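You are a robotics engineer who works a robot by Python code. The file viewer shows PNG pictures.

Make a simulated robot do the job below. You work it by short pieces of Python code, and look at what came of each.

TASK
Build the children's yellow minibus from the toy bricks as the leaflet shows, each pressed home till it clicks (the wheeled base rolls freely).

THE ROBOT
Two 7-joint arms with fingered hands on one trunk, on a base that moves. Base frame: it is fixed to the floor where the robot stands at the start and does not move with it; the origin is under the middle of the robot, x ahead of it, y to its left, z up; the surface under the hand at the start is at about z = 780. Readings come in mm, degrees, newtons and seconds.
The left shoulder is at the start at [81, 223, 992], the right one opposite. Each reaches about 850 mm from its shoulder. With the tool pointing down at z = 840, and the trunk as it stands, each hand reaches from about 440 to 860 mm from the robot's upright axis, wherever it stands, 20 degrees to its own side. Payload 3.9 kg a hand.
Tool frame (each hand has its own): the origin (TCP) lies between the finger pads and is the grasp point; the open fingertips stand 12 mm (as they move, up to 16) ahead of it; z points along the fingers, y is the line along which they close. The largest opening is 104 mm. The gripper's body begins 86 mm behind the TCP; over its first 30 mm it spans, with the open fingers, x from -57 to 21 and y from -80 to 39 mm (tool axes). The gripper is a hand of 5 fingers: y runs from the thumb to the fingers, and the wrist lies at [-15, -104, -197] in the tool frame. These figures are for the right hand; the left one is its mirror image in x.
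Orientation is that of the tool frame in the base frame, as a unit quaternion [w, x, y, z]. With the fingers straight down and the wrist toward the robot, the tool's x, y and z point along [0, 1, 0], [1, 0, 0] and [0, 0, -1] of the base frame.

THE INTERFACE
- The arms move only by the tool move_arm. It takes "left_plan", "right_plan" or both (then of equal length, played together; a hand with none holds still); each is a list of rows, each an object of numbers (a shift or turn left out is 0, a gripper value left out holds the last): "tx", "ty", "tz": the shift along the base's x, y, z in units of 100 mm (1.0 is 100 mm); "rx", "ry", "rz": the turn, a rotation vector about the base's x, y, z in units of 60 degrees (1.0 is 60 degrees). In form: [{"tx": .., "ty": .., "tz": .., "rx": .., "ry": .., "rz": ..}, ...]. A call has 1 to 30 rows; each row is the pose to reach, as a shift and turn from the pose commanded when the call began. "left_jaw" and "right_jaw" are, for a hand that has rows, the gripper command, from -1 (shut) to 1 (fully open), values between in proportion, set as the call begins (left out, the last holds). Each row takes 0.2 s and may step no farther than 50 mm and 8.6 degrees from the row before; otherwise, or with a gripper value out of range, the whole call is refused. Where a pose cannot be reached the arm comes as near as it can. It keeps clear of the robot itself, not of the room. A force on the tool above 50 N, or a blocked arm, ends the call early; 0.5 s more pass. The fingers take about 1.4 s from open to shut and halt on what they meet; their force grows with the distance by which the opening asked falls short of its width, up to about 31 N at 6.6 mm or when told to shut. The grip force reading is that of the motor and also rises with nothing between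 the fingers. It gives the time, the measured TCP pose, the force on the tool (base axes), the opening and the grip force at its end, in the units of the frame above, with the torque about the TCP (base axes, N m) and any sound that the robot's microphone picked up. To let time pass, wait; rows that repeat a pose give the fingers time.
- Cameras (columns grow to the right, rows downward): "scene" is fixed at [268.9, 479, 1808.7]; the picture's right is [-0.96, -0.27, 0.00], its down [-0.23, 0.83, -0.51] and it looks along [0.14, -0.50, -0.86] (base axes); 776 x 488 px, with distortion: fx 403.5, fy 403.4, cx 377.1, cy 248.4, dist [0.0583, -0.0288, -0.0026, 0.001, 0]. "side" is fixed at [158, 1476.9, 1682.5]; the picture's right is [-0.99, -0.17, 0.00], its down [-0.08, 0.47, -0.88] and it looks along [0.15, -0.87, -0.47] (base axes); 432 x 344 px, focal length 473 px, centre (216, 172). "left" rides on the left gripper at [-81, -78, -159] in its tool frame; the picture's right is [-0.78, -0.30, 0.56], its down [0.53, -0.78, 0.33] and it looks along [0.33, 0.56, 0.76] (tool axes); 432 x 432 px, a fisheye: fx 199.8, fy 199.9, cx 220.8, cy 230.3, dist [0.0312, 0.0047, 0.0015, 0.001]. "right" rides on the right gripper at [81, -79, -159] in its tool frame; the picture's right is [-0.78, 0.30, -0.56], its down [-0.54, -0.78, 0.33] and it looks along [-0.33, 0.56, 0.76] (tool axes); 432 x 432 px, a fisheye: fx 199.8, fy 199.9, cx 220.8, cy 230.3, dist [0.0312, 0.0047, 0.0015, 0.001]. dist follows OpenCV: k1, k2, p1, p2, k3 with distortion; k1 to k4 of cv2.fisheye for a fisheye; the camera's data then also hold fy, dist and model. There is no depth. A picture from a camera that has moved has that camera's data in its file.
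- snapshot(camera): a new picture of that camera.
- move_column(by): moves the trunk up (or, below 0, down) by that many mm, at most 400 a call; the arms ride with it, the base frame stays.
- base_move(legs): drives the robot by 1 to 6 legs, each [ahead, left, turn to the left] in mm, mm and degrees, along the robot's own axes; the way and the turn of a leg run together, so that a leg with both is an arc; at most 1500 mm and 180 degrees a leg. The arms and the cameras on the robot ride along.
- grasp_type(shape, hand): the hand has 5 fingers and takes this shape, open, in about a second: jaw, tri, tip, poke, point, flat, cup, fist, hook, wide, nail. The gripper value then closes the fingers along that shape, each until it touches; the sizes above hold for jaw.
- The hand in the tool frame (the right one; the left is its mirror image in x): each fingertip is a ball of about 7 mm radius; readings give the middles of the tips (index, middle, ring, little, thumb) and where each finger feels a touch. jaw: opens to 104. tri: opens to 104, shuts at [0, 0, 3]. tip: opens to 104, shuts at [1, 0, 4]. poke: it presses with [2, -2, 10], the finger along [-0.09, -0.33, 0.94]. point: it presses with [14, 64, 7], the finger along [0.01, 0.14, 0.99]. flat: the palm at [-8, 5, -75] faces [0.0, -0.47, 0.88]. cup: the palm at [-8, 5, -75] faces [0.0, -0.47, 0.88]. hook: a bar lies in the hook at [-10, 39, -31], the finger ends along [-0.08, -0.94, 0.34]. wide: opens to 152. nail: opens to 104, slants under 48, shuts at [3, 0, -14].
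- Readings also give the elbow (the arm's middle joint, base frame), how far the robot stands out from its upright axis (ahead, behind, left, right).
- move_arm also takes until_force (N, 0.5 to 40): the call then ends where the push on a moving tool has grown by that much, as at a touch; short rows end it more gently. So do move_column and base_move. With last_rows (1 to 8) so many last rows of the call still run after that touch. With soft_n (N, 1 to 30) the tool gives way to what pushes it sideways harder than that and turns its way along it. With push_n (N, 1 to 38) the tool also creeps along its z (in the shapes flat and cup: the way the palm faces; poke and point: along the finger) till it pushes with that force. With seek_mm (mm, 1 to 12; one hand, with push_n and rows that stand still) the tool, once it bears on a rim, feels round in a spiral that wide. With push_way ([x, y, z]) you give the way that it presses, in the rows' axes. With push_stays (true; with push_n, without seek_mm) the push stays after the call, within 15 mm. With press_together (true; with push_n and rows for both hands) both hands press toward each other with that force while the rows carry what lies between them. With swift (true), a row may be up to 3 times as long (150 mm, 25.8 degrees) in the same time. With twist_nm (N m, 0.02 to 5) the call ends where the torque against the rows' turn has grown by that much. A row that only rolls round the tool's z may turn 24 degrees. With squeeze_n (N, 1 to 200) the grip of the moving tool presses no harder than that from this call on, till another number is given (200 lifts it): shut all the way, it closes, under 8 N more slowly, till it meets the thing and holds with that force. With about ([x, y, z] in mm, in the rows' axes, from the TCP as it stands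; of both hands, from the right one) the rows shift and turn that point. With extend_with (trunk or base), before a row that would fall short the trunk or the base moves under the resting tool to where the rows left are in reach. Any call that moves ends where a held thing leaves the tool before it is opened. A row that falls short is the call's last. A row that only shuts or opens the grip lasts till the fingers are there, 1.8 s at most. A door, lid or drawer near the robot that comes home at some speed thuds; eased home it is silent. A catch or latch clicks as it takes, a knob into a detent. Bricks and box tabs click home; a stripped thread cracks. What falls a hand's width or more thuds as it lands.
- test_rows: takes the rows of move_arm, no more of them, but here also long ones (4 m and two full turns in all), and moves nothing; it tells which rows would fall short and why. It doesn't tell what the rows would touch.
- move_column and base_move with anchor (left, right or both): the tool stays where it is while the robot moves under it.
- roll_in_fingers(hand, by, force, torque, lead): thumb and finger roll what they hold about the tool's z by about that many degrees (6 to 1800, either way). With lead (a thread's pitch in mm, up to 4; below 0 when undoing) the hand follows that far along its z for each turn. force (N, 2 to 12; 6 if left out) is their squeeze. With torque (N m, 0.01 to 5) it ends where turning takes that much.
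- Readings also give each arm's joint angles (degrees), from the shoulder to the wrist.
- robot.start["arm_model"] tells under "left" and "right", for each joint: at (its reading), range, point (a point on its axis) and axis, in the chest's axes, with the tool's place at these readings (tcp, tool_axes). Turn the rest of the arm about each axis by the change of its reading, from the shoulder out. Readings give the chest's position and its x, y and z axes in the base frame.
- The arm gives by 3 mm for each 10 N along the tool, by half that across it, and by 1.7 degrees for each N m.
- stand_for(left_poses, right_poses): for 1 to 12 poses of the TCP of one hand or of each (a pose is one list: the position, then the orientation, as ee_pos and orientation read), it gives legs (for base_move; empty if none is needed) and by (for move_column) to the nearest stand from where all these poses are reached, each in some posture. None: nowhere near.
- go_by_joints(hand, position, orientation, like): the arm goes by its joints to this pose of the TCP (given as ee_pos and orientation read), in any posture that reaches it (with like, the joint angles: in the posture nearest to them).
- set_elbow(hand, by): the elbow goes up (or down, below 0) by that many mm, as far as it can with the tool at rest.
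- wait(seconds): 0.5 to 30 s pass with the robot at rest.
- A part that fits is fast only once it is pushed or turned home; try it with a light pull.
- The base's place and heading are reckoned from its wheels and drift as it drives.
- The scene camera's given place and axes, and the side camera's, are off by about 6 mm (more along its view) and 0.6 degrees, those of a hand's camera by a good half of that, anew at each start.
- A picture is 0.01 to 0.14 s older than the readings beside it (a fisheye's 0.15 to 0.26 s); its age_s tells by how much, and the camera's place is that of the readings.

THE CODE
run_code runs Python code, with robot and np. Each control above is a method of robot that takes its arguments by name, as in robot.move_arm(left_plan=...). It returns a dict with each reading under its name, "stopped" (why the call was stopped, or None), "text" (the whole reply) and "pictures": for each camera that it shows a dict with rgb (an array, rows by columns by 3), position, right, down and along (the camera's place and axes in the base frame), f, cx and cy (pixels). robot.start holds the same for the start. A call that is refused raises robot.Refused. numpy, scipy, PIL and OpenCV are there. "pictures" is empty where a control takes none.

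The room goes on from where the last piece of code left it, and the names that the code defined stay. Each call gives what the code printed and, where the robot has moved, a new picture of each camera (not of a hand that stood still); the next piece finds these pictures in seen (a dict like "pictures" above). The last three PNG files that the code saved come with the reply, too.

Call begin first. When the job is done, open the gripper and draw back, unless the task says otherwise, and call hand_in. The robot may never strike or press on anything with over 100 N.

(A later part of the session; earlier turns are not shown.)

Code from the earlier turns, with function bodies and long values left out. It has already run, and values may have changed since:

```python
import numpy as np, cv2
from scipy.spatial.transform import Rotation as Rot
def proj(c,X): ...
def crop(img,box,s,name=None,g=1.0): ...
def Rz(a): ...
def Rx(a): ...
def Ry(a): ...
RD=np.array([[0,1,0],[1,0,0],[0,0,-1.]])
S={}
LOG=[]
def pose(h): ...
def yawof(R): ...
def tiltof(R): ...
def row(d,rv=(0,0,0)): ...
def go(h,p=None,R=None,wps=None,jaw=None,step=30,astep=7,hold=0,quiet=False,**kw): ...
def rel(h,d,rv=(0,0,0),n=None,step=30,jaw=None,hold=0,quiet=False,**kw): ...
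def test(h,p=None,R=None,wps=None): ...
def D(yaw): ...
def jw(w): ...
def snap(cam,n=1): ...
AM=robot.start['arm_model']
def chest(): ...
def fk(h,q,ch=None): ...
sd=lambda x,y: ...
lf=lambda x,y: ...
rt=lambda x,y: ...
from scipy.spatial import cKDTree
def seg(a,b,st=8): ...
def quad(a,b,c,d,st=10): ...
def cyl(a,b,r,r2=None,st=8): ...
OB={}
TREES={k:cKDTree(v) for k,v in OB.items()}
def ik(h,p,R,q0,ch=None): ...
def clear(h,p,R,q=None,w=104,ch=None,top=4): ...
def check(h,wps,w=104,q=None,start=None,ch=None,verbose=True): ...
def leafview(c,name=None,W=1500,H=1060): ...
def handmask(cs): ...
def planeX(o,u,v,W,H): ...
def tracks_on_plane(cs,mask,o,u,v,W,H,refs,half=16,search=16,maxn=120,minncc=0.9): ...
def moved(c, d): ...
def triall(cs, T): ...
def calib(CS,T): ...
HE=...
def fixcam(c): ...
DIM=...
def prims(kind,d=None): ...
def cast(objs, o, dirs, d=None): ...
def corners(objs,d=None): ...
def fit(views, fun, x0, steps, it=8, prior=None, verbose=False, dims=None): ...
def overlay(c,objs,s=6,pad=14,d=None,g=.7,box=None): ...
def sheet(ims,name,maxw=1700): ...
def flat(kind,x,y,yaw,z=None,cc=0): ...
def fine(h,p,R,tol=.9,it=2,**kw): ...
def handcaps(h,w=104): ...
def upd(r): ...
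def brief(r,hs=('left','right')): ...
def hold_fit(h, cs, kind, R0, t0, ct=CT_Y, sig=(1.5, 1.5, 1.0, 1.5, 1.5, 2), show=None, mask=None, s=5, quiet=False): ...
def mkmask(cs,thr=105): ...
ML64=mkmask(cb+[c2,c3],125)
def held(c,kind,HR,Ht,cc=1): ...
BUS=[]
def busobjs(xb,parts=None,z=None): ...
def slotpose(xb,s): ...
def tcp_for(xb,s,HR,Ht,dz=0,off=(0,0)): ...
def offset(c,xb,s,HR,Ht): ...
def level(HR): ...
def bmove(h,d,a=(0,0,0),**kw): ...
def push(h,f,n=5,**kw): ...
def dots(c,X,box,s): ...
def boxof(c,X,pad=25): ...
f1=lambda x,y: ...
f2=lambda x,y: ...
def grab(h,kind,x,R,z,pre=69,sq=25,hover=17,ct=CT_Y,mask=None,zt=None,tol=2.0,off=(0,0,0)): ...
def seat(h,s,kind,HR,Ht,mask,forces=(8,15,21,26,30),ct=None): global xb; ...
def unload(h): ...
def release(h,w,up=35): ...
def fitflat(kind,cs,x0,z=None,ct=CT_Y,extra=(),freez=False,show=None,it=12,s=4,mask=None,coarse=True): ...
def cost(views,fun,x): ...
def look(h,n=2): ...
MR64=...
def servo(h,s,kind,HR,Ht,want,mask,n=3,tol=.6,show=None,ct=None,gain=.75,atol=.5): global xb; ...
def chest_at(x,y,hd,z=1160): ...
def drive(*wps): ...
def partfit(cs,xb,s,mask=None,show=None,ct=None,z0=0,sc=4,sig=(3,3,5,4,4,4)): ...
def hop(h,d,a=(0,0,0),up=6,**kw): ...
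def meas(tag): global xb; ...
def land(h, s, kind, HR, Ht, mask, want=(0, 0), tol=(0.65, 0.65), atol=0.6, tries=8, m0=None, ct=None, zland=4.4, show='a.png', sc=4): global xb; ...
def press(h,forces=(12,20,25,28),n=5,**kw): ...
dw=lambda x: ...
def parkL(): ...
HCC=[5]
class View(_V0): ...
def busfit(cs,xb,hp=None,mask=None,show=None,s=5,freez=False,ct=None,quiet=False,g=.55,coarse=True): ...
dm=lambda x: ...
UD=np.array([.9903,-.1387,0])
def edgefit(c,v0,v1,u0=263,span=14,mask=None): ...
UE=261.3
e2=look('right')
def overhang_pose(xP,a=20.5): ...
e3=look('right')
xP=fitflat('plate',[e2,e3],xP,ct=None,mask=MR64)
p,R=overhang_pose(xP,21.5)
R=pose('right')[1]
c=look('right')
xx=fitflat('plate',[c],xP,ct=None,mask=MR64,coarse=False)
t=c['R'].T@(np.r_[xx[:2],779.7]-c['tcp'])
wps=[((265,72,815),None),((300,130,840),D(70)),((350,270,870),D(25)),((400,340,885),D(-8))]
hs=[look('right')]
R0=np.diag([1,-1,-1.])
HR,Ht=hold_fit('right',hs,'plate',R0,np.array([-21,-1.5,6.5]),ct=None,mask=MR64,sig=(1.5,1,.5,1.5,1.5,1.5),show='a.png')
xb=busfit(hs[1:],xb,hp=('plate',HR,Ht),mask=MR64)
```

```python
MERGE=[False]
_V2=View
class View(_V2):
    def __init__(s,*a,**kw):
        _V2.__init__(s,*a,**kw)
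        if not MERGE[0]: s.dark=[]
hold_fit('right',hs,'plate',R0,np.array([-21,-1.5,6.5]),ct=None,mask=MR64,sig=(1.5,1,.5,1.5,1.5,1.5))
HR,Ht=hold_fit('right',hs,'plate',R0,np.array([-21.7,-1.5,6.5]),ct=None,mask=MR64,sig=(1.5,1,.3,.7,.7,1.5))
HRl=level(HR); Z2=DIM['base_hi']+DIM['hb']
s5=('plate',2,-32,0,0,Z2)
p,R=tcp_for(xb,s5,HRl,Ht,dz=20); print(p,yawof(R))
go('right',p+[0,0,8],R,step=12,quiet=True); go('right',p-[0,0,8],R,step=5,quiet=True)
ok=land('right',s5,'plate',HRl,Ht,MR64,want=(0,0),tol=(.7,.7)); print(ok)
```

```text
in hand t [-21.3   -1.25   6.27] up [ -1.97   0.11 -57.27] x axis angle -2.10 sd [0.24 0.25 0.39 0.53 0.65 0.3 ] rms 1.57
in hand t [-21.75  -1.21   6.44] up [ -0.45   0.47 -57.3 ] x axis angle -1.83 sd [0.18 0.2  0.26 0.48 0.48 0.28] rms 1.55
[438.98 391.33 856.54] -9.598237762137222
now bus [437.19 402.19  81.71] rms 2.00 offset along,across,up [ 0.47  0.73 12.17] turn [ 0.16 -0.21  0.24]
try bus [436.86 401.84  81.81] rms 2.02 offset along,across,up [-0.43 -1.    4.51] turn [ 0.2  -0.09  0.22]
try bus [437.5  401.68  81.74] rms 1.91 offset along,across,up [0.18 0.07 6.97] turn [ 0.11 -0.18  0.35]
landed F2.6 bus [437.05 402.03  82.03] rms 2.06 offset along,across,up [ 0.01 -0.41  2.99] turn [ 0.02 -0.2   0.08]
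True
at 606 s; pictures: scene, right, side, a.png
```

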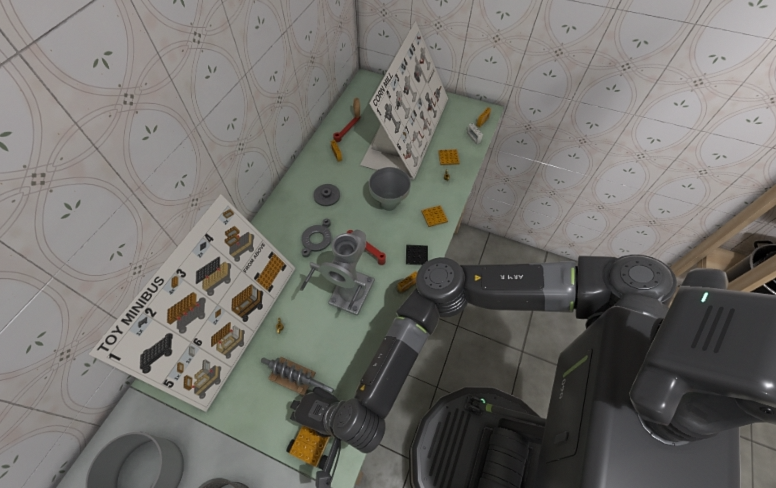

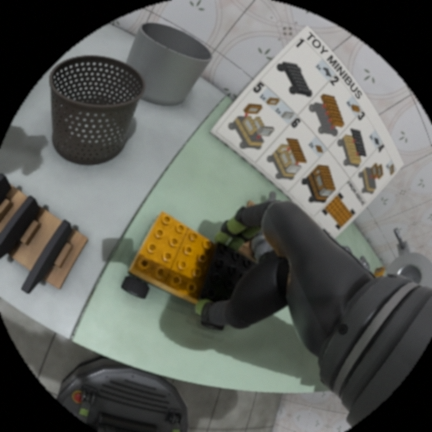

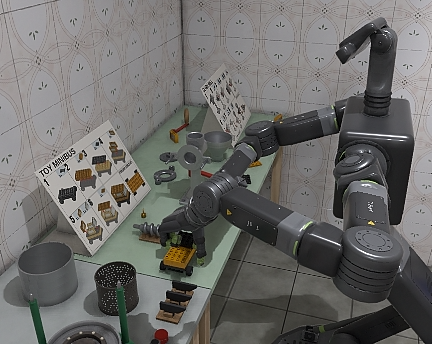

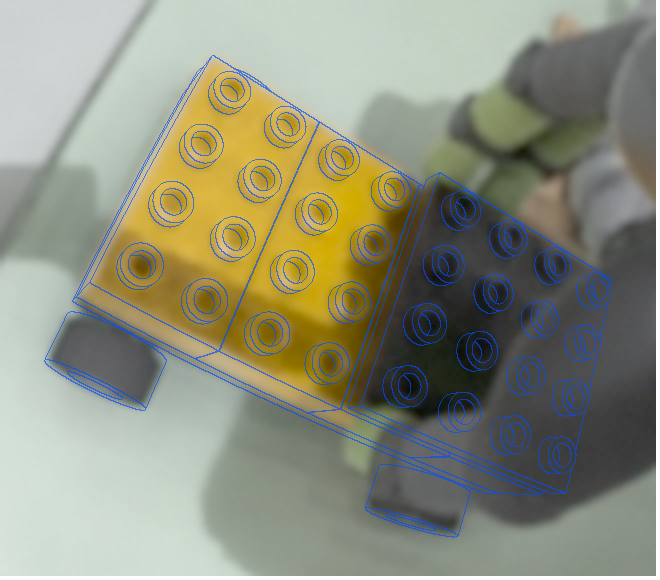

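```python
rel('right',(0,0,0),n=1,jaw=jw(78)); rel('right',(0,0,30),step=7,quiet=True)
v1=look('right')
go('right',(430,345,880),D(-8),step=15,quiet=True); v2=look('right')
go('right',(440,330,885),D(35),step=15,astep=6,quiet=True); v3=look('right')
xb=busfit([v1,v2,v3],xb,mask=MR64)
x=partfit([v1,v2,v3],xb,s5,mask=MR64,show='a.png',z0=3.5)
```

```text
R [437.1 390.4 838.1] yaw -9.7 tilt 0.3 F [0.24, 0.12, 1.14] T [0.01, 0.02, 0.02] w 77.5 gf 0.0 q [74, -9, -92, 74, 35, -84, 89] el [242, 102, 1061] 
bus [438.38 400.38  82.25] sd [0.03 0.04 0.03] rms 2.31
bus [438.33 400.53  82.2 ] part offset [-0.39  0.48  5.64] turn [ 2.54 -0.7   0.58] sd [0.06 0.11 0.19 0.24 0.3  0.13] rms 2.11
at 614 s; pictures: scene, right, side, a.png
```

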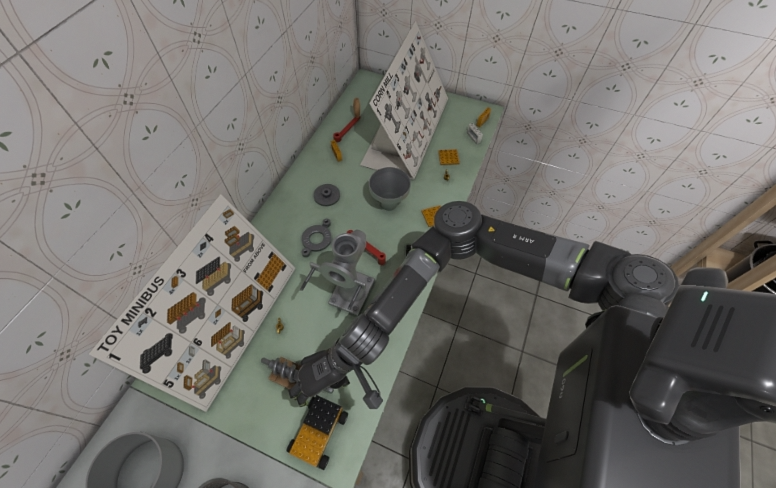

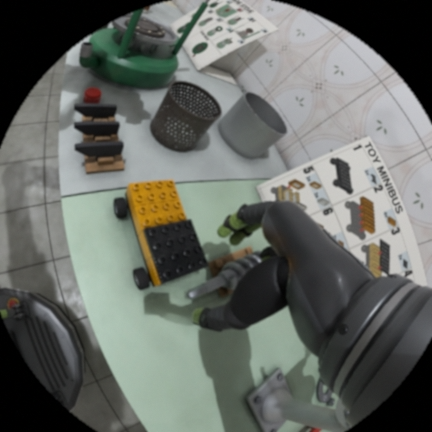

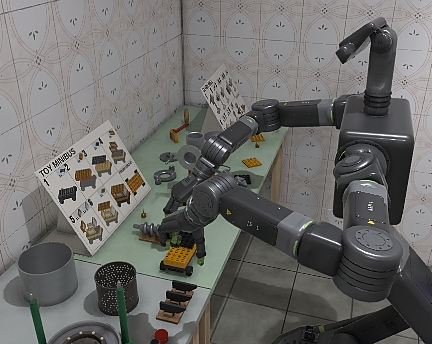

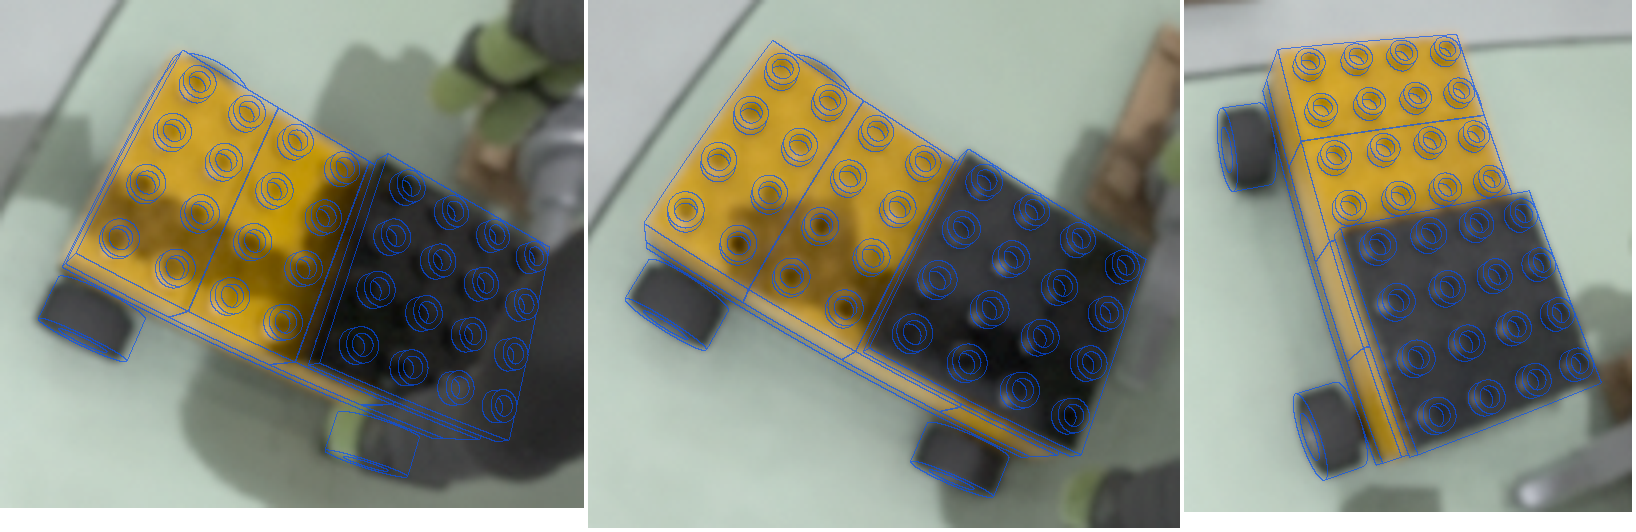

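```python
def parkR(): go('right',wps=[((335,240,960),D(20)),((270,80,1050),D(10))],step=35,quiet=True)
go('right',(390,310,920),D(30),step=20,quiet=True); parkR()
def camover(h,X,z,yaw=-8,d=(0,0)):
    R=D(yaw); o=R@HE[h][0]; return np.array([X[0]-o[0]+d[0],X[1]-o[1]+d[1],z]),R
tw=slotpose(xb,s5)[1]
wl=[((430,520,960),D(-15)),camover('left',tw,865),camover('left',tw,870,-35,(0,12))]
check('left',wl,w=78)
go('left',wps=wl[:2],step=25,quiet=True); v4=look('left')
go('left',*wl[2],step=15,astep=6,quiet=True); v5=look('left')
xb=busfit([v4,v5],xb,mask=ML64)
for cs in([v4],[v5],[v4,v5]): x=partfit(cs,xb,s5,mask=ML64,show='a.png',z0=4.3,sig=(3,3,.7,.5,.5,3))
```

```text
to [430. 520. 960.] err 0 q [67, 69, -61, 121, 59, -71, 44] el [151, 800, 1115] [('other', ('mid', 77)), ('press', ('palm', 152)), ('auger', ('idx', 216))]
to [519.14 435.1  865.  ] err 0 q [64, 45, -68, 98, 41, -69, 53] el [234, 705, 1053] [('other', ('lit', 56)), ('auger', ('idx', 105)), ('busleaf', ('mid', 148))]
to [540.03 401.23 870.  ] err 0 q [67, 41, -68, 86, 61, -57, 16] el [249, 688, 1059] [('auger', ('idx', 62)), ('other', ('lit', 78)), ('busleaf', ('mid', 130))]
bus [437.95 402.63  82.3 ] sd [0.01 0.01 0.01] rms 3.28
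bus [438.01 402.89  82.39] part offset [-0.45  0.46  5.24] turn [-0.73  0.26 -0.13] sd [0.02 0.03 0.08 0.17 0.17 0.05] rms 3.18
bus [437.99 402.82  82.3 ] part offset [0.17 0.2  4.23] turn [-0.67  0.05 -0.1 ] sd [0.03 0.03 0.09 0.18 0.2  0.06] rms 3.00
bus [437.98 402.84  82.3 ] part offset [-0.11  0.39  4.26] turn [-1.87 -0.02 -0.14] sd [0.02 0.02 0.06 0.12 0.13 0.04] rms 3.09
at 625 s; pictures: scene, right, left, side, a.png
```

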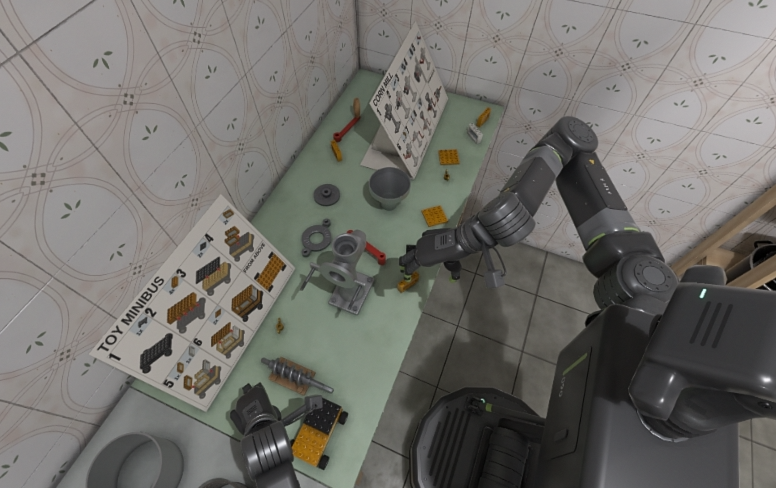

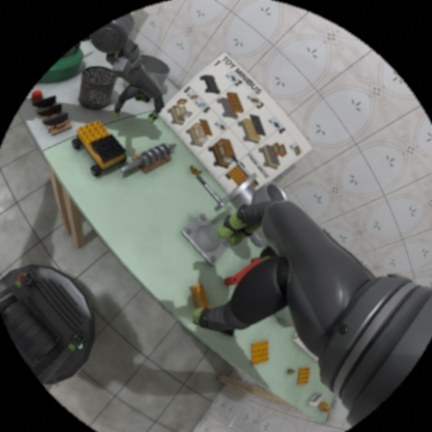

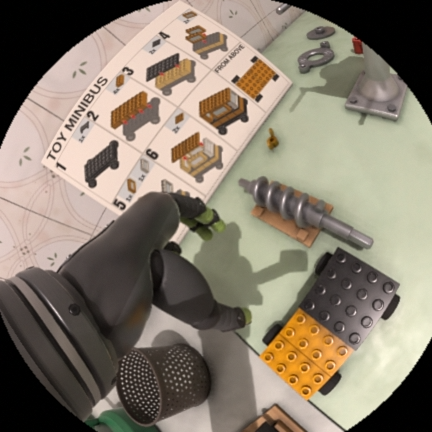

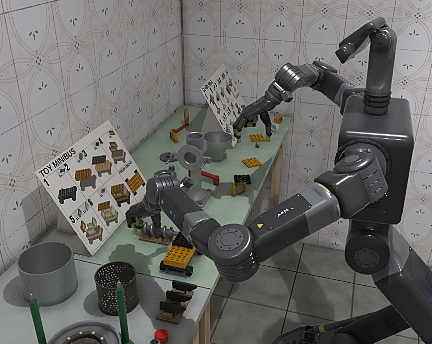

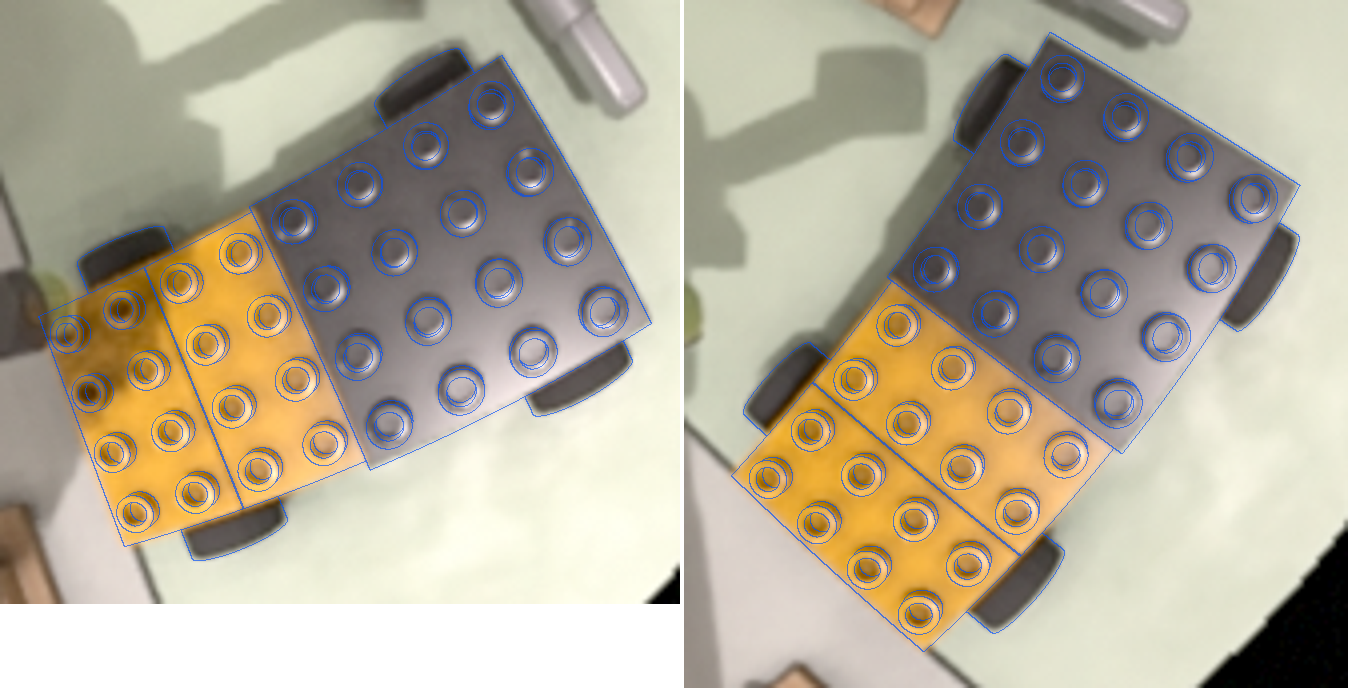

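```python
def toppress_pose(h,xb,s,ztop,yaw=None,shift=(0,0)):
    tw=slotpose(xb,s)[1]; R=D(xb[2]-90 if yaw is None else yaw); m=1 if h=='left' else -1
    return np.r_[tw[:2],ztop+12.3]+R@[-3*m+shift[0],2.5+shift[1],0],R
ztop=DIM['zt']+Z2+4.3+DIM['hp']+4.4
p,R=toppress_pose('left',xb,s5,ztop); print(p)
go('left',p+[0,0,25],R,step=15,astep=6,jaw=jw(28),quiet=True); go('left',p+[0,0,6],R,step=5,quiet=True); fine('left',p+[0,0,4],R,step=4)
print(pose('left')[0]-p,S['left_fingertips'])
r=rel('left',(0,0,0),n=8,push_n=3); 
c=look('left'); ML28=mkmask([c],70)
sheet([overlay(c,busobjs(xb,BUS+[s5[:5]+(Z2+4.3,)]),s=4,g=.55)],'a.png')
```

```text
[435.73 367.61 857.5 ]
[ 0.07 -2.51  3.1 ] [[-8.3, 21.3, 4.5], [8.5, 21.3, 4.1], [25.5, -7.0, -55.3], [36.3, -7.4, -62.0], [0.0, -21.7, 3.7]]
L [437.7 366.5 857.7] yaw -7.9 tilt 0.2 F [-0.03, 0.12, 2.04] T [0.0, 0.06, -0.02] w 27.8 gf 0.1 q [59, 41, -70, 113, 32, -82, 68] el [236, 680, 1029] touch [None, None, None, None, [-3.1, -24.4, 11.9]]
at 632 s; pictures: scene, left, side, a.png
```

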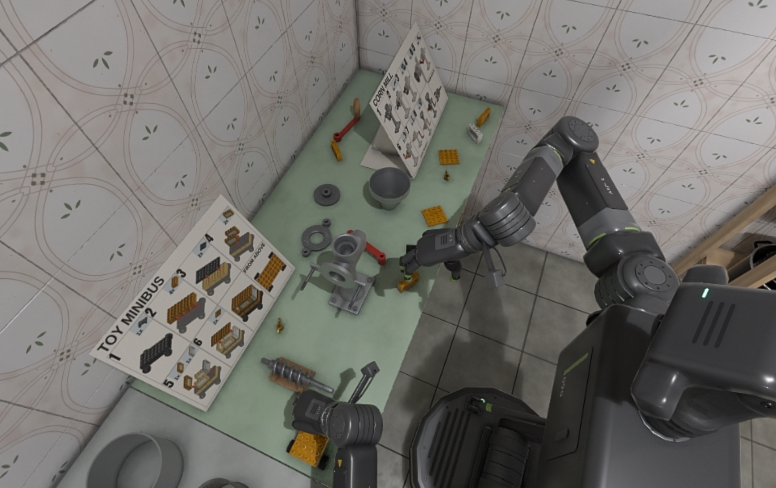

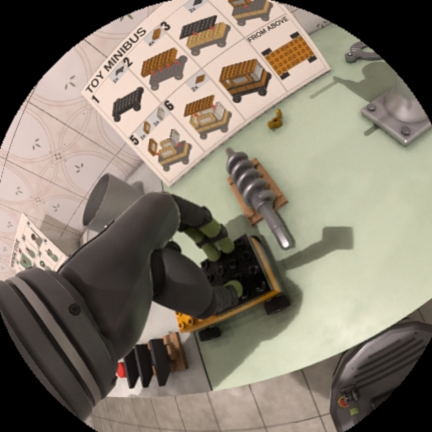

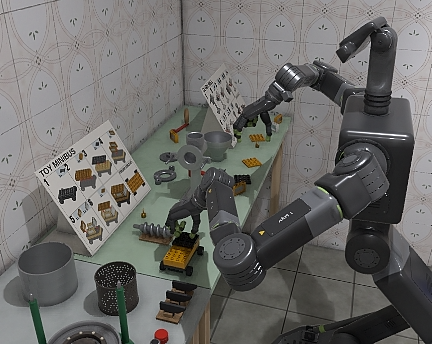

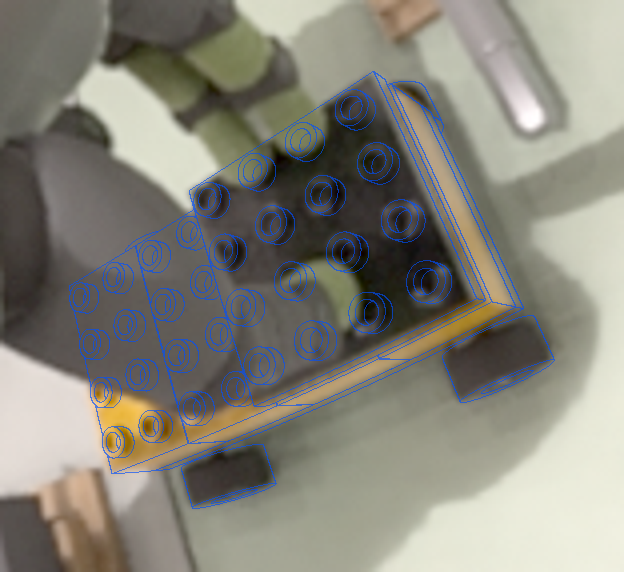

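```python
ok=press('left',(10,18,25,31,37),n=6)
c=look('left'); print(ok,S['left_fingertips'])
sheet([overlay(c,busobjs(xb,BUS+[s5]),s=4,g=.55)],'a.png')
```

```text
push 10 [435.6 365.  856. ] F [-0.51, -0.02, 7.61] [-2.2, -0.1, 10.7] T [0.02, -0.07, 0.02] w 26.9 [[-4.4, 17.3, 10.2], [12.8, 17.2, 9.7], None, None, [-4.4, -21.6, 9.5]] []
push 18 [440.1 366.  855.3] F [3.7, -0.55, 16.14] [5.3, -0.7, 18.1] T [0.11, -0.15, 0.05] w 30.3 [None, [12.6, 19.2, 11.5], None, None, [-2.3, -26.7, 11.0]] []
push 25 [440.2 365.6 855. ] F [4.92, -0.87, 23.0] [4.7, -1.5, 23.7] T [0.11, -0.26, 0.03] w 29.9 [None, [10.8, 19.0, 10.9], None, None, [-3.2, -26.0, 9.5]] []
push 31 [439.7 365.5 853.1] F [4.16, -0.68, 29.14] [4.1, -0.5, 30.5] T [0.14, -0.01, 0.04] w 27.2 [None, [11.0, 19.4, 10.7], None, None, [-2.3, -24.4, 8.7]] []
push 37 [441.7 363.9 851.5] F [3.89, -0.57, 34.77] [4.1, -0.7, 35.9] T [0.21, -0.13, 0.0] w 31.7 [None, [12.0, 18.0, 10.3], None, None, [-3.2, -25.7, 7.0]] []
False [[-8.5, 22.0, 4.3], [9.0, 20.3, 2.5], [25.5, -7.0, -55.3], [36.3, -7.4, -62.0], [0.2, -21.3, 2.1]]
at 641 s; pictures: scene, left, side, a.png
```

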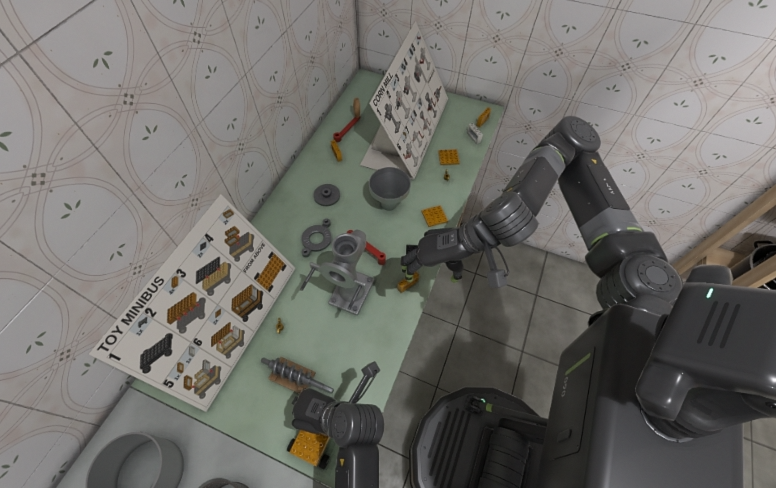

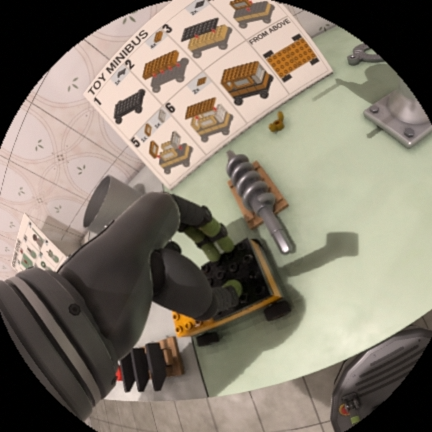

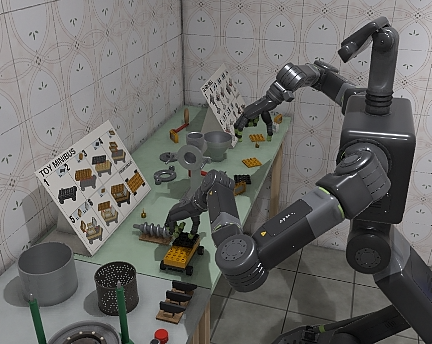

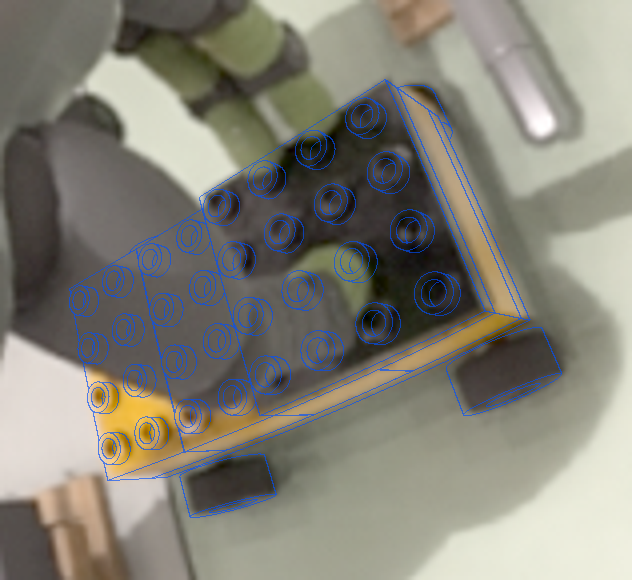

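```python
rel('left',(0,0,12),n=4,quiet=True); rel('left',(0,0,20),n=3,quiet=True)
def inspect(s,z0=4.3,show='a.png',sig=(3,3,2.5,2,2,3)):
    global xb
    tw=slotpose(xb,s)[1]; zz=max(tw[2]+45,865)
    go('left',*camover('left',tw,zz),step=20,astep=6,quiet=True); va=look('left')
    go('left',np.r_[tw[:2],zz]+Rz(xb[2])@[25,0,0],D(-8),step=20,astep=6,quiet=True); vb=look('left')
    xb=busfit([va,vb],xb,mask=ML64,quiet=True)
    x=partfit([va,vb],xb,s,mask=ML64,show=show,z0=z0,sig=sig); return x,[va,vb]
x,vs=inspect(s5)
```

```text
bus [434.83 402.74  83.12] part offset [-1.1   1.18  1.77] turn [-0.44 -0.53  0.75] sd [0.2  0.2  0.48 1.14 1.11 0.34] rms 2.96
at 649 s; pictures: scene, right, left, side, a.png
```

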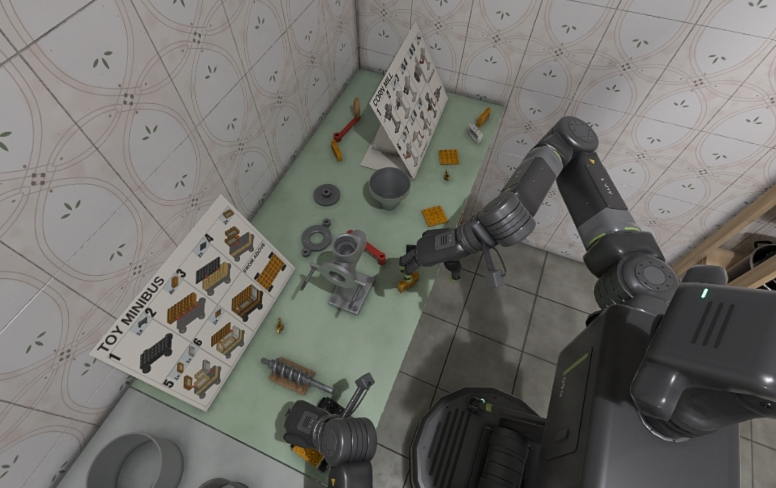

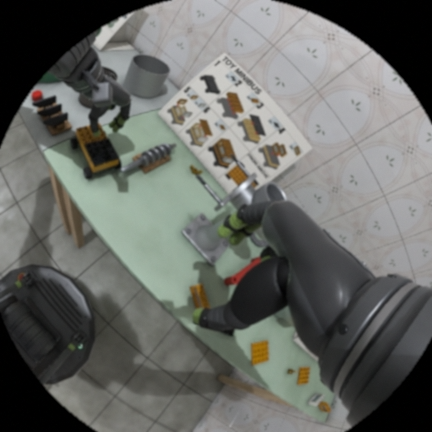

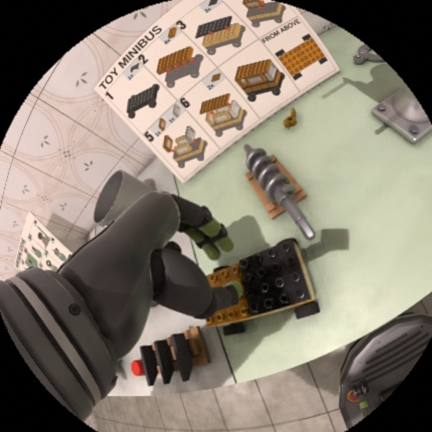

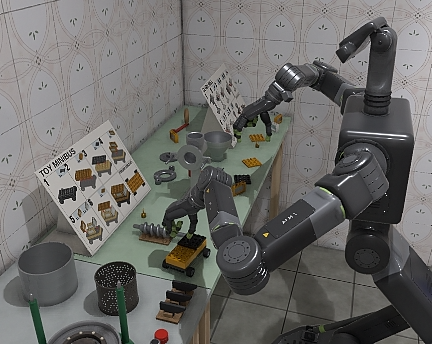

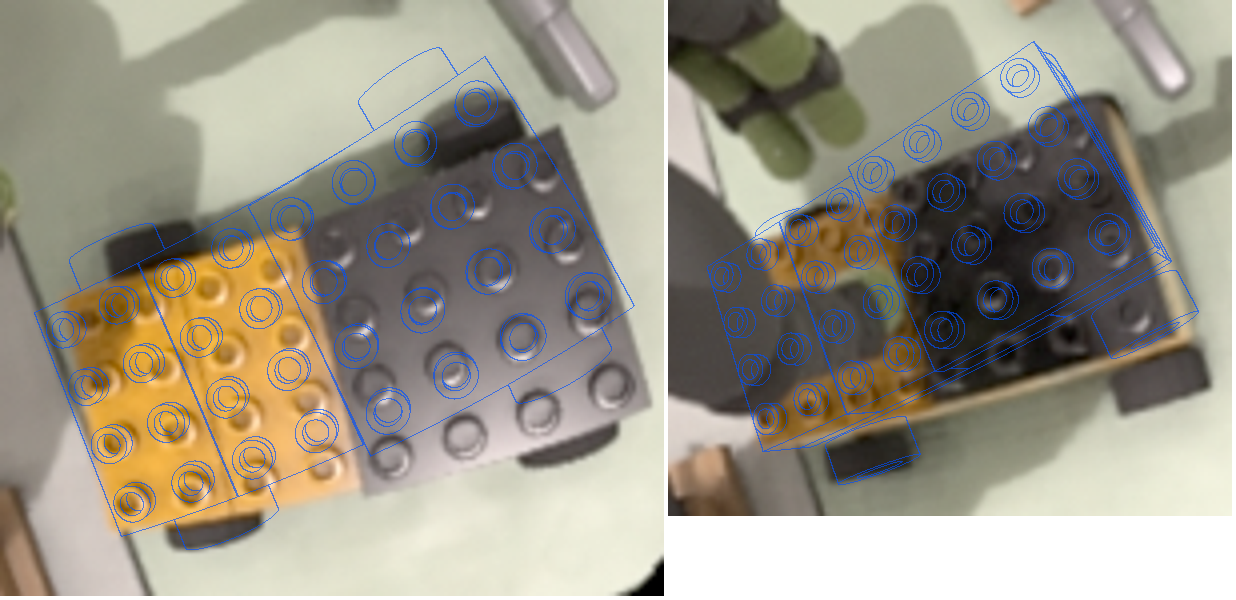

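```python
def bussearch(cs,xb,extra=(),mask=None,rng=(20,20,16),verbose=True):
    parts=BUS+list(extra); fun=lambda x,i:busobjs(x,parts)
    c=cs[0]; big=[o for a in(-1,1) for b in(-1,1) for o in busobjs(np.array(xb)+[a*rng[0],b*rng[1],0],parts)]
    V=[View(c,big,mask=mask,k=4)]
    G=[np.array(xb)+[a,b,t] for a in np.arange(-rng[0],rng[0]+1,10) for b in np.arange(-rng[1],rng[1]+1,10) for t in np.arange(-rng[2],rng[2]+1,8)]
    cc=[cost(V,fun,x) for x in G]; x=G[int(np.argmin(cc))]
    x=fit(V,fun,x,[2,2,2.5],it=8)
    x=fit([View(c,busobjs(x,parts),mask=mask,k=2) for c in cs],fun,x,[1,1,1.2],it=8)
    if verbose: print('search',x)
    return x
xb=bussearch(vs,[428,398,75],[s5[:5]+(Z2+3,)],mask=ML64,rng=(10,10,8))
for cs in(vs[:1],vs[1:],vs): x=partfit(cs,xb,s5,mask=ML64,show='a.png',z0=3,sig=(3,3,2.5,2,2,3))
```

```text
search [424.24 401.35  72.86]
bus [424.13 401.52  72.67] part offset [-0.03  0.33  2.07] turn [ 0.93  0.8  -0.  ] sd [0.03 0.04 0.09 0.17 0.19 0.06] rms 3.05
bus [423.54 400.72  72.85] part offset [-0.05 -0.09 -0.42] turn [ 1.29 -0.3  -0.79] sd [0.13 0.1  0.29 0.55 0.56 0.15] rms 2.33
bus [424.13 401.52  72.71] part offset [-0.02  0.51  1.53] turn [ 1.38  0.15 -0.04] sd [0.03 0.03 0.08 0.18 0.19 0.05] rms 2.77
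at 649 s; pictures: a.png
```

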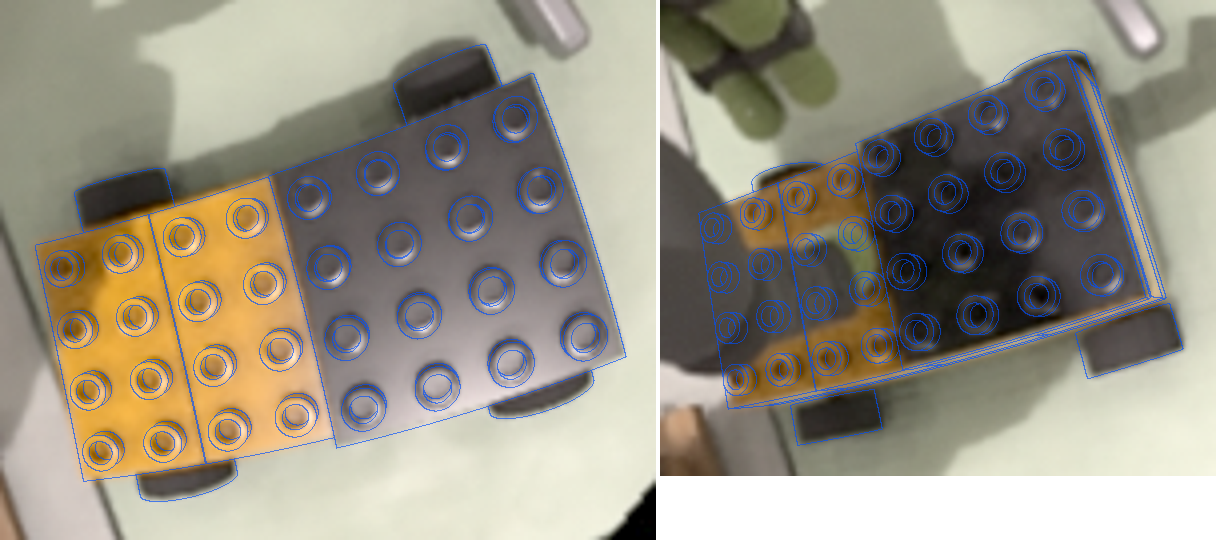

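```python
def setbus():
    H=110 if len(BUS)>6 else 66
    R=Rz(xb[2]); t=np.array([xb[0],xb[1],780.])
    P=np.array([[x,y,z] for x in np.linspace(-64,64,14) for y in np.linspace(-46,46,10) for z in np.linspace(0,H,8) if z<32 or abs(y)<37])
    OB['bus']=P@R.T+t; TREES['bus']=cKDTree(OB['bus'])
def tableclear(h,p,R,w):
    d=1e9
    for a,b,r in handcaps(h,w):
        P=seg(p+R@a,p+R@b); du=np.maximum(UE-P@UD,0); dz=np.maximum(P[:,2]-780,0); d=min(d,(np.hypot(du,dz)-r).min())
    return d
def viewpose(h,cam,target,w=28,n=4000,minc=22,top=3):
    rs=np.random.RandomState(1); t,Rc,_=HE[h]; cam=np.array(cam,float); d=np.array(target,float)-cam; d/=np.linalg.norm(d)
    M=cv2.dilate(ML64 if h=='left' else MR64,np.ones((61,61),np.uint8)); out=[]; Rnow=D(-8)
    c0=dict(position=np.zeros(3),right=np.eye(3)[0],down=np.eye(3)[1],along=np.eye(3)[2],f=199.8,cx=220.8,cy=230.3,model='fisheye',dist=[.0312,.0047,.0015,.001])
    for i in range(n):
        R=Rz(rs.uniform(-110,100))@Ry(-rs.uniform(0,80))@Rx(rs.uniform(-50,50))@RD
        uv=proj(c0,(R@Rc).T@d)
        if np.hypot(*(uv-[221,230]))>150 or M[int(uv[1]),int(uv[0])]: continue
        p=cam-R@t
        if tableclear(h,p,R,w)<minc: continue
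        out.append((Rot.from_matrix(R@Rnow.T).magnitude(),p,R,uv))
    out.sort(key=lambda x:x[0]); res=[]
    for m,p,R,uv in out[:150]:
        cl=clear(h,p,R,w=w,top=1)[0]
        if cl[2]<minc: continue
        q,e=ik(h,p,R,S[h+'_joint angles']); rg=np.array(AM[h]['range'])
        if e>1 or np.minimum(q-rg[:,0],rg[:,1]-q).min()<6: continue
        print('turn %.0f'%np.degrees(m),p,'yaw %.0f tilt %.0f'%(yawof(R),tiltof(R)),uv,cl,np.round(q)); res.append((p,R))
        if len(res)>=top: break
    return res
setbus()
tw=slotpose(xb,s5)[1]
vp=viewpose('left',tw+Rz(xb[2])@[-30,150,32],tw)
vp2=viewpose('left',tw+Rz(xb[2])@[-130,70,35],tw)
```

```text
turn 55 [404.32 508.64 851.11] yaw -8 tilt 53 [346.83 153.05] ('other', 'mid', 22) [ 42.  52. -92. 122. -45. -99.  88.]
turn 58 [407.1  505.85 862.08] yaw -12 tilt 57 [353.45 162.26] ('other', 'thumb', 26) [  43.   52.  -93.  122.  -49. -100.   87.]
turn 62 [414.92 493.74 882.87] yaw -26 tilt 62 [351.31 171.11] ('bus', 'thumb', 24) [ 45.  52. -94. 122. -52. -97.  78.]
at 649 s; pictures: none, as the robot has not moved
```

```python
def spotpress(h,x,y,ztop,forces=(10,20,28,34,38),n=6,yaw=None):
    # shut fingertips on the bus at (x,y) of its frame; ztop = height of the stud tops
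    R=D(xb[2]-90 if yaw is None else yaw); m=1 if h=='left' else -1
    p=np.r_[xb[:2],ztop+12.3]+Rz(xb[2])@[x,y,0]+R@[-3*m,2.7,0]
    cur=pose(h)[0]
    go(h,np.r_[p[:2],max(p[2]+14,min(cur[2],p[2]+40))],R,step=15,astep=6,jaw=-1,squeeze_n=12,quiet=True)
    go(h,p+[0,0,6],R,step=5,quiet=True); fine(h,p+[0,0,4.5],R,step=4,it=1)
    r=rel(h,(0,0,0),n=8,push_n=3,quiet=True); print('touch at',pose(h)[0]-p,r.get(h+'_touch'))
    ok=press(h,forces,n=n)
    ease(h); return ok
def ease(h):
    for i in range(6):
        r=upd(robot.wait(seconds=.5)); F=r[h+'_mean force']; print('F',F,'z %.1f'%pose(h)[0][2],end='; ')
        if F[2]<2.5: break
        rel(h,(0,0,min(F[2]*.25+1,6)),n=5,quiet=True)
    print(); rel(h,(0,0,5),n=5,quiet=True); rel(h,(0,0,14),n=3,quiet=True)
ok=spotpress('left',-32,16,DIM['zt']+Z2+2+DIM['hp']+4.4); print(ok)
```

```text
touch at [-1.22  0.98  0.3 ] None
push 10 [399.6 372.4 855.3] F [-1.69, 0.51, 8.56] [-1.2, 0.1, 10.0] T [-0.03, 0.07, -0.01] w 0.2 [None, None, None, None, [-2.0, -2.1, 7.0]] []
push 20 [399.6 372.3 855.6] F [-3.35, 1.23, 17.79] [-4.6, 2.1, 19.3] T [-0.02, 0.15, -0.06] w 0.2 [None, None, None, None, [-1.7, -3.3, 8.5]] []
push 28 [399.5 370.8 852.6] F [-5.22, 1.49, 24.92] [-5.4, 0.5, 27.6] T [-0.03, 0.19, 0.0] w 0.2 [None, None, None, None, [-3.0, -3.7, 7.6]] []
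push 34 [399.1 369.6 852.7] F [-6.57, 2.23, 32.71] [-5.9, 2.7, 34.5] T [-0.05, 0.22, -0.03] w 0.2 [[-5.0, 4.3, 6.8], None, None, None, [-3.5, -4.7, 9.1]] []
push 38 [398.5 368.8 853.5] F [-7.42, 2.42, 37.54] [-9.1, 2.8, 37.3] T [-0.05, 0.27, 0.01] w 0.2 [None, None, None, None, [-3.5, -3.7, 9.7]] []
F [-9.03, 2.88, 37.98] z 853.5; F [-6.14, 1.71, 28.01] z 853.5; F [-3.43, 1.15, 16.89] z 853.1; F [-0.36, 0.13, 6.09] z 854.2; F [-0.37, 0.01, 3.2] z 854.3; F [-0.09, 0.06, 0.13] z 853.8; 
False
at 672 s; pictures: scene, left, side
```

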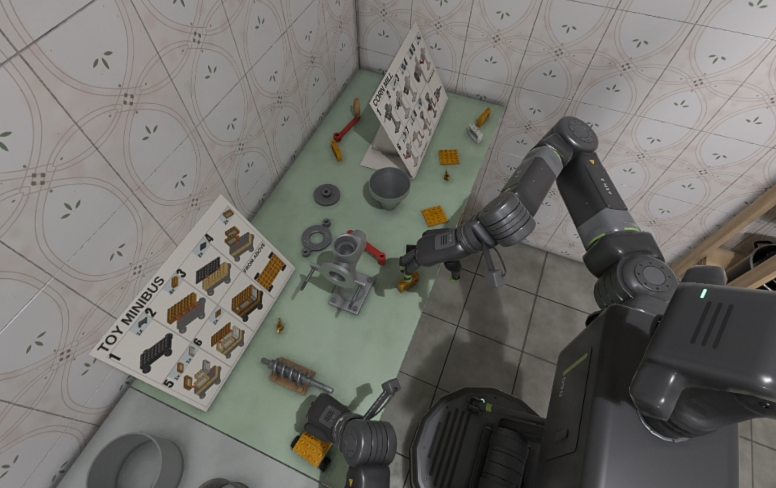

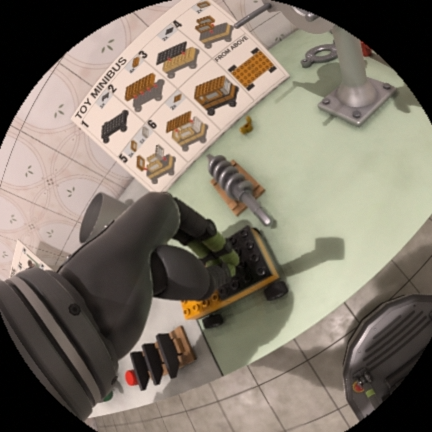

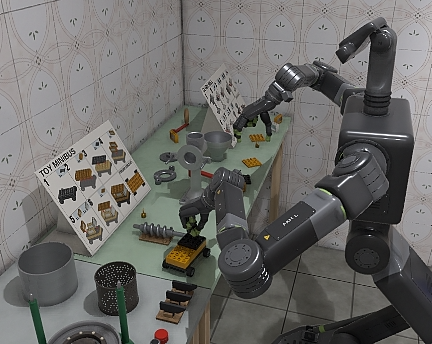

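```python
rel('left',(0,0,20),n=2,quiet=True,jaw=jw(20))
x,vs=inspect(s5,z0=1.5)
setbus(); tw=slotpose(xb,s5)[1]
vp=viewpose('left',tw+Rz(xb[2])@[-25,165,35],tw,w=20,minc=24,n=6000)
print(test('left',wps=[(pose('left')[0]+[-60,30,60],None),(vp[0][0]+[-60,0,90],vp[0][1]),vp[0]]))
check('left',[(pose('left')[0]+[-60,30,60],None),(vp[0][0]+[-60,0,90],vp[0][1]),vp[0]],w=20)
```

```text
bus [424.48 401.2   72.98] part offset [-0.23  0.41  1.89] turn [-2.21 -0.19 -0.11] sd [0.03 0.04 0.09 0.15 0.17 0.06] rms 2.71
turn 61 [404.82 499.76 877.64] yaw -22 tilt 60 [355.84 174.22] ('bus', 'thumb', 28) [ 42.  55. -94. 123. -54. -95.  85.]
turn 62 [407.96 494.03 883.74] yaw -28 tilt 62 [349.55 172.78] ('bus', 'thumb', 27) [ 43.  55. -94. 124. -53. -93.  80.]
left hand would fall short: row 5, 6, 7, 8, 9, 10, 11, 12 (row 5: joint 4 at its end (1 is at the shoulder); short by 9.0 mm and 7.0 degrees; another posture of the arm reaches the last pose; with extend_with the robot looks for a place from which the rows are in reach)
left fingertips at the last pose, as now bent (base frame): [[419.0, 490.0, 884.0], [417.0, 506.0, 891.0], [353.0, 507.0, 907.0], [345.0, 514.0, 914.0], [397.0, 506.0, 860.0]]
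to [361.7 424.6 936.9] err 0 q [61, 54, -62, 135, 43, -93, 70] el [207, 743, 1066] [('bus', ('idx', 47)), ('auger', ('idx', 114)), ('other', ('mid', 127))]
to [344.82 499.76 967.64] err 26 q [-9, 42, -35, 144, -64, -70, 52] el [-15, 730, 916] [('bus', ('idx', 88)), ('other', ('thumb', 107)), ('auger', ('idx', 169))]
to [404.82 499.76 877.64] err 0 q [-4, 39, -36, 123, -68, -62, 67] el [2, 714, 904] [('bus', ('thumb', 28)), ('other', ('thumb', 33)), ('press', ('thumb', 147))]
at 677 s; pictures: scene, left, side, a.png
```

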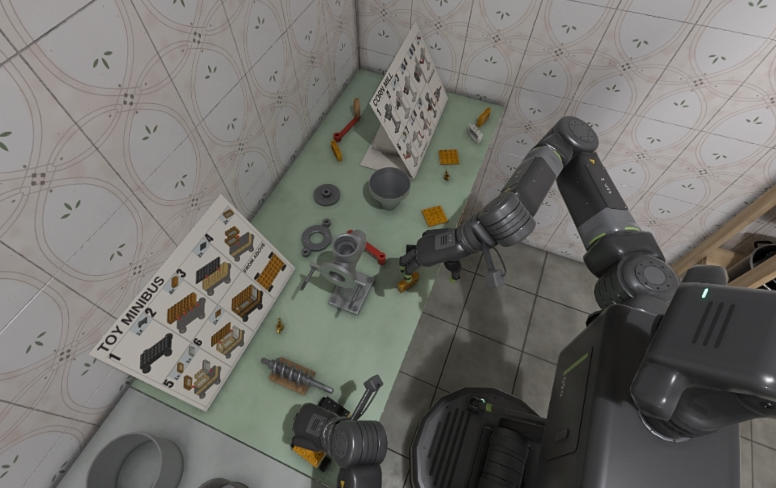

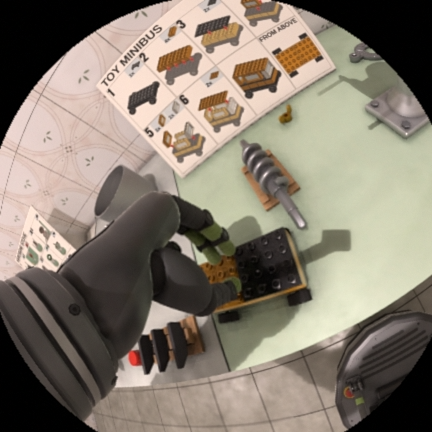

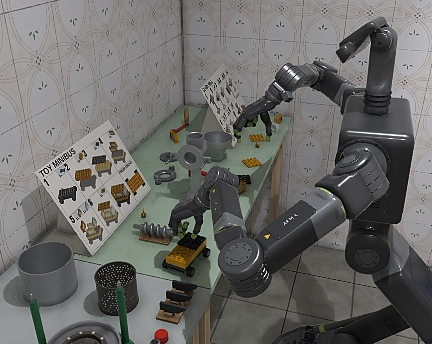

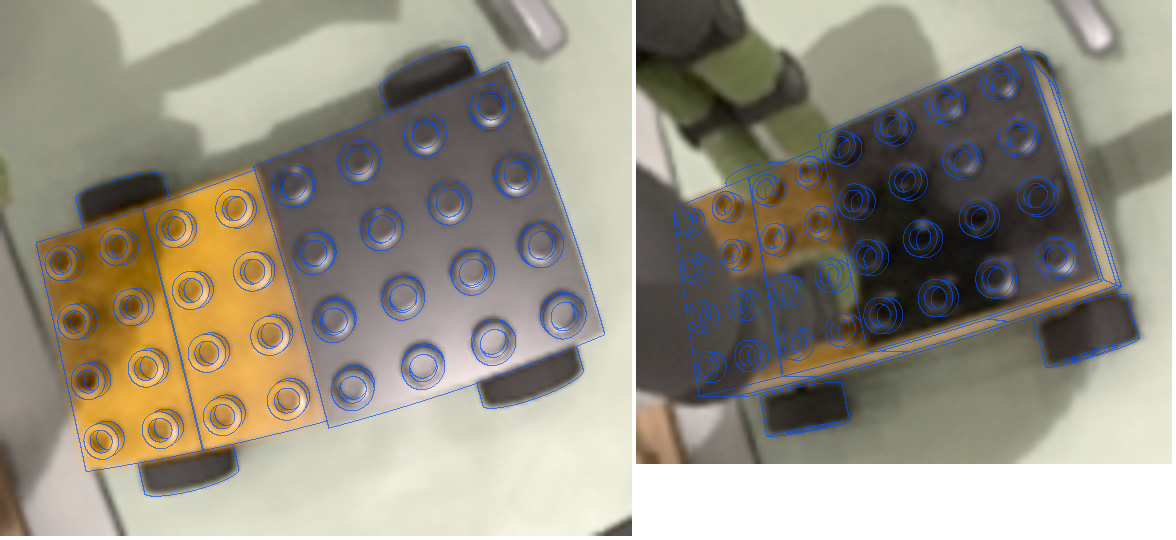

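```python
ok=spotpress('left',-31,-18.5,DIM['zt']+Z2+2.5+DIM['hp']+4.4,n=8); print(ok)
rel('left',(0,0,15),n=2,quiet=True,jaw=jw(20))
x,vs=inspect(s5,z0=1.)
```

```text
touch at [ 0.58  2.39 -0.8 ] None
push 10 [436.1 362.5 852.9] F [0.33, -0.17, 8.66] [0.9, -0.7, 9.9] T [-0.09, -0.05, 0.0] w 0.0 [[-4.7, 3.2, 7.7], None, None, None, None] []
push 20 [436.9 361.  853.1] F [0.6, -0.3, 17.84] [0.1, -0.7, 21.3] T [-0.08, -0.05, -0.01] w 0.0 [[-4.7, 2.0, 8.5], None, None, None, None] []
push 28 [437.5 360.9 852.5] F [0.64, -0.16, 25.99] [0.7, 0.2, 27.7] T [-0.1, -0.04, 0.02] w 0.0 [[-3.0, 0.9, 8.1], None, None, None, None] []
push 34 [438.4 360.5 851. ] F [0.85, -0.28, 32.61] [0.8, -0.1, 33.3] T [-0.11, 0.0, 0.02] w 0.0 [[-4.1, -0.5, 7.1], None, None, None, None] []
push 38 [439.3 358.6 851.3] F [0.97, -0.29, 37.28] [0.9, -0.7, 38.2] T [-0.1, 0.04, 0.03] w 0.0 [[-4.0, -0.7, 8.3], None, None, None, None] []
F [1.47, -0.59, 38.32] z 851.3; F [3.45, -0.8, 27.93] z 852.2; F [1.79, -0.61, 19.08] z 852.3; F [2.01, -0.14, 12.59] z 853.4; F [1.63, -0.29, 6.66] z 853.0; F [0.08, 0.1, 0.26] z 854.1; 
False
bus [424.23 400.21  73.02] part offset [-0.1   0.04  1.45] turn [ 1.87 -0.59 -0.06] sd [0.03 0.04 0.1  0.18 0.2  0.06] rms 2.65
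at 708 s; pictures: scene, side, a.png
```

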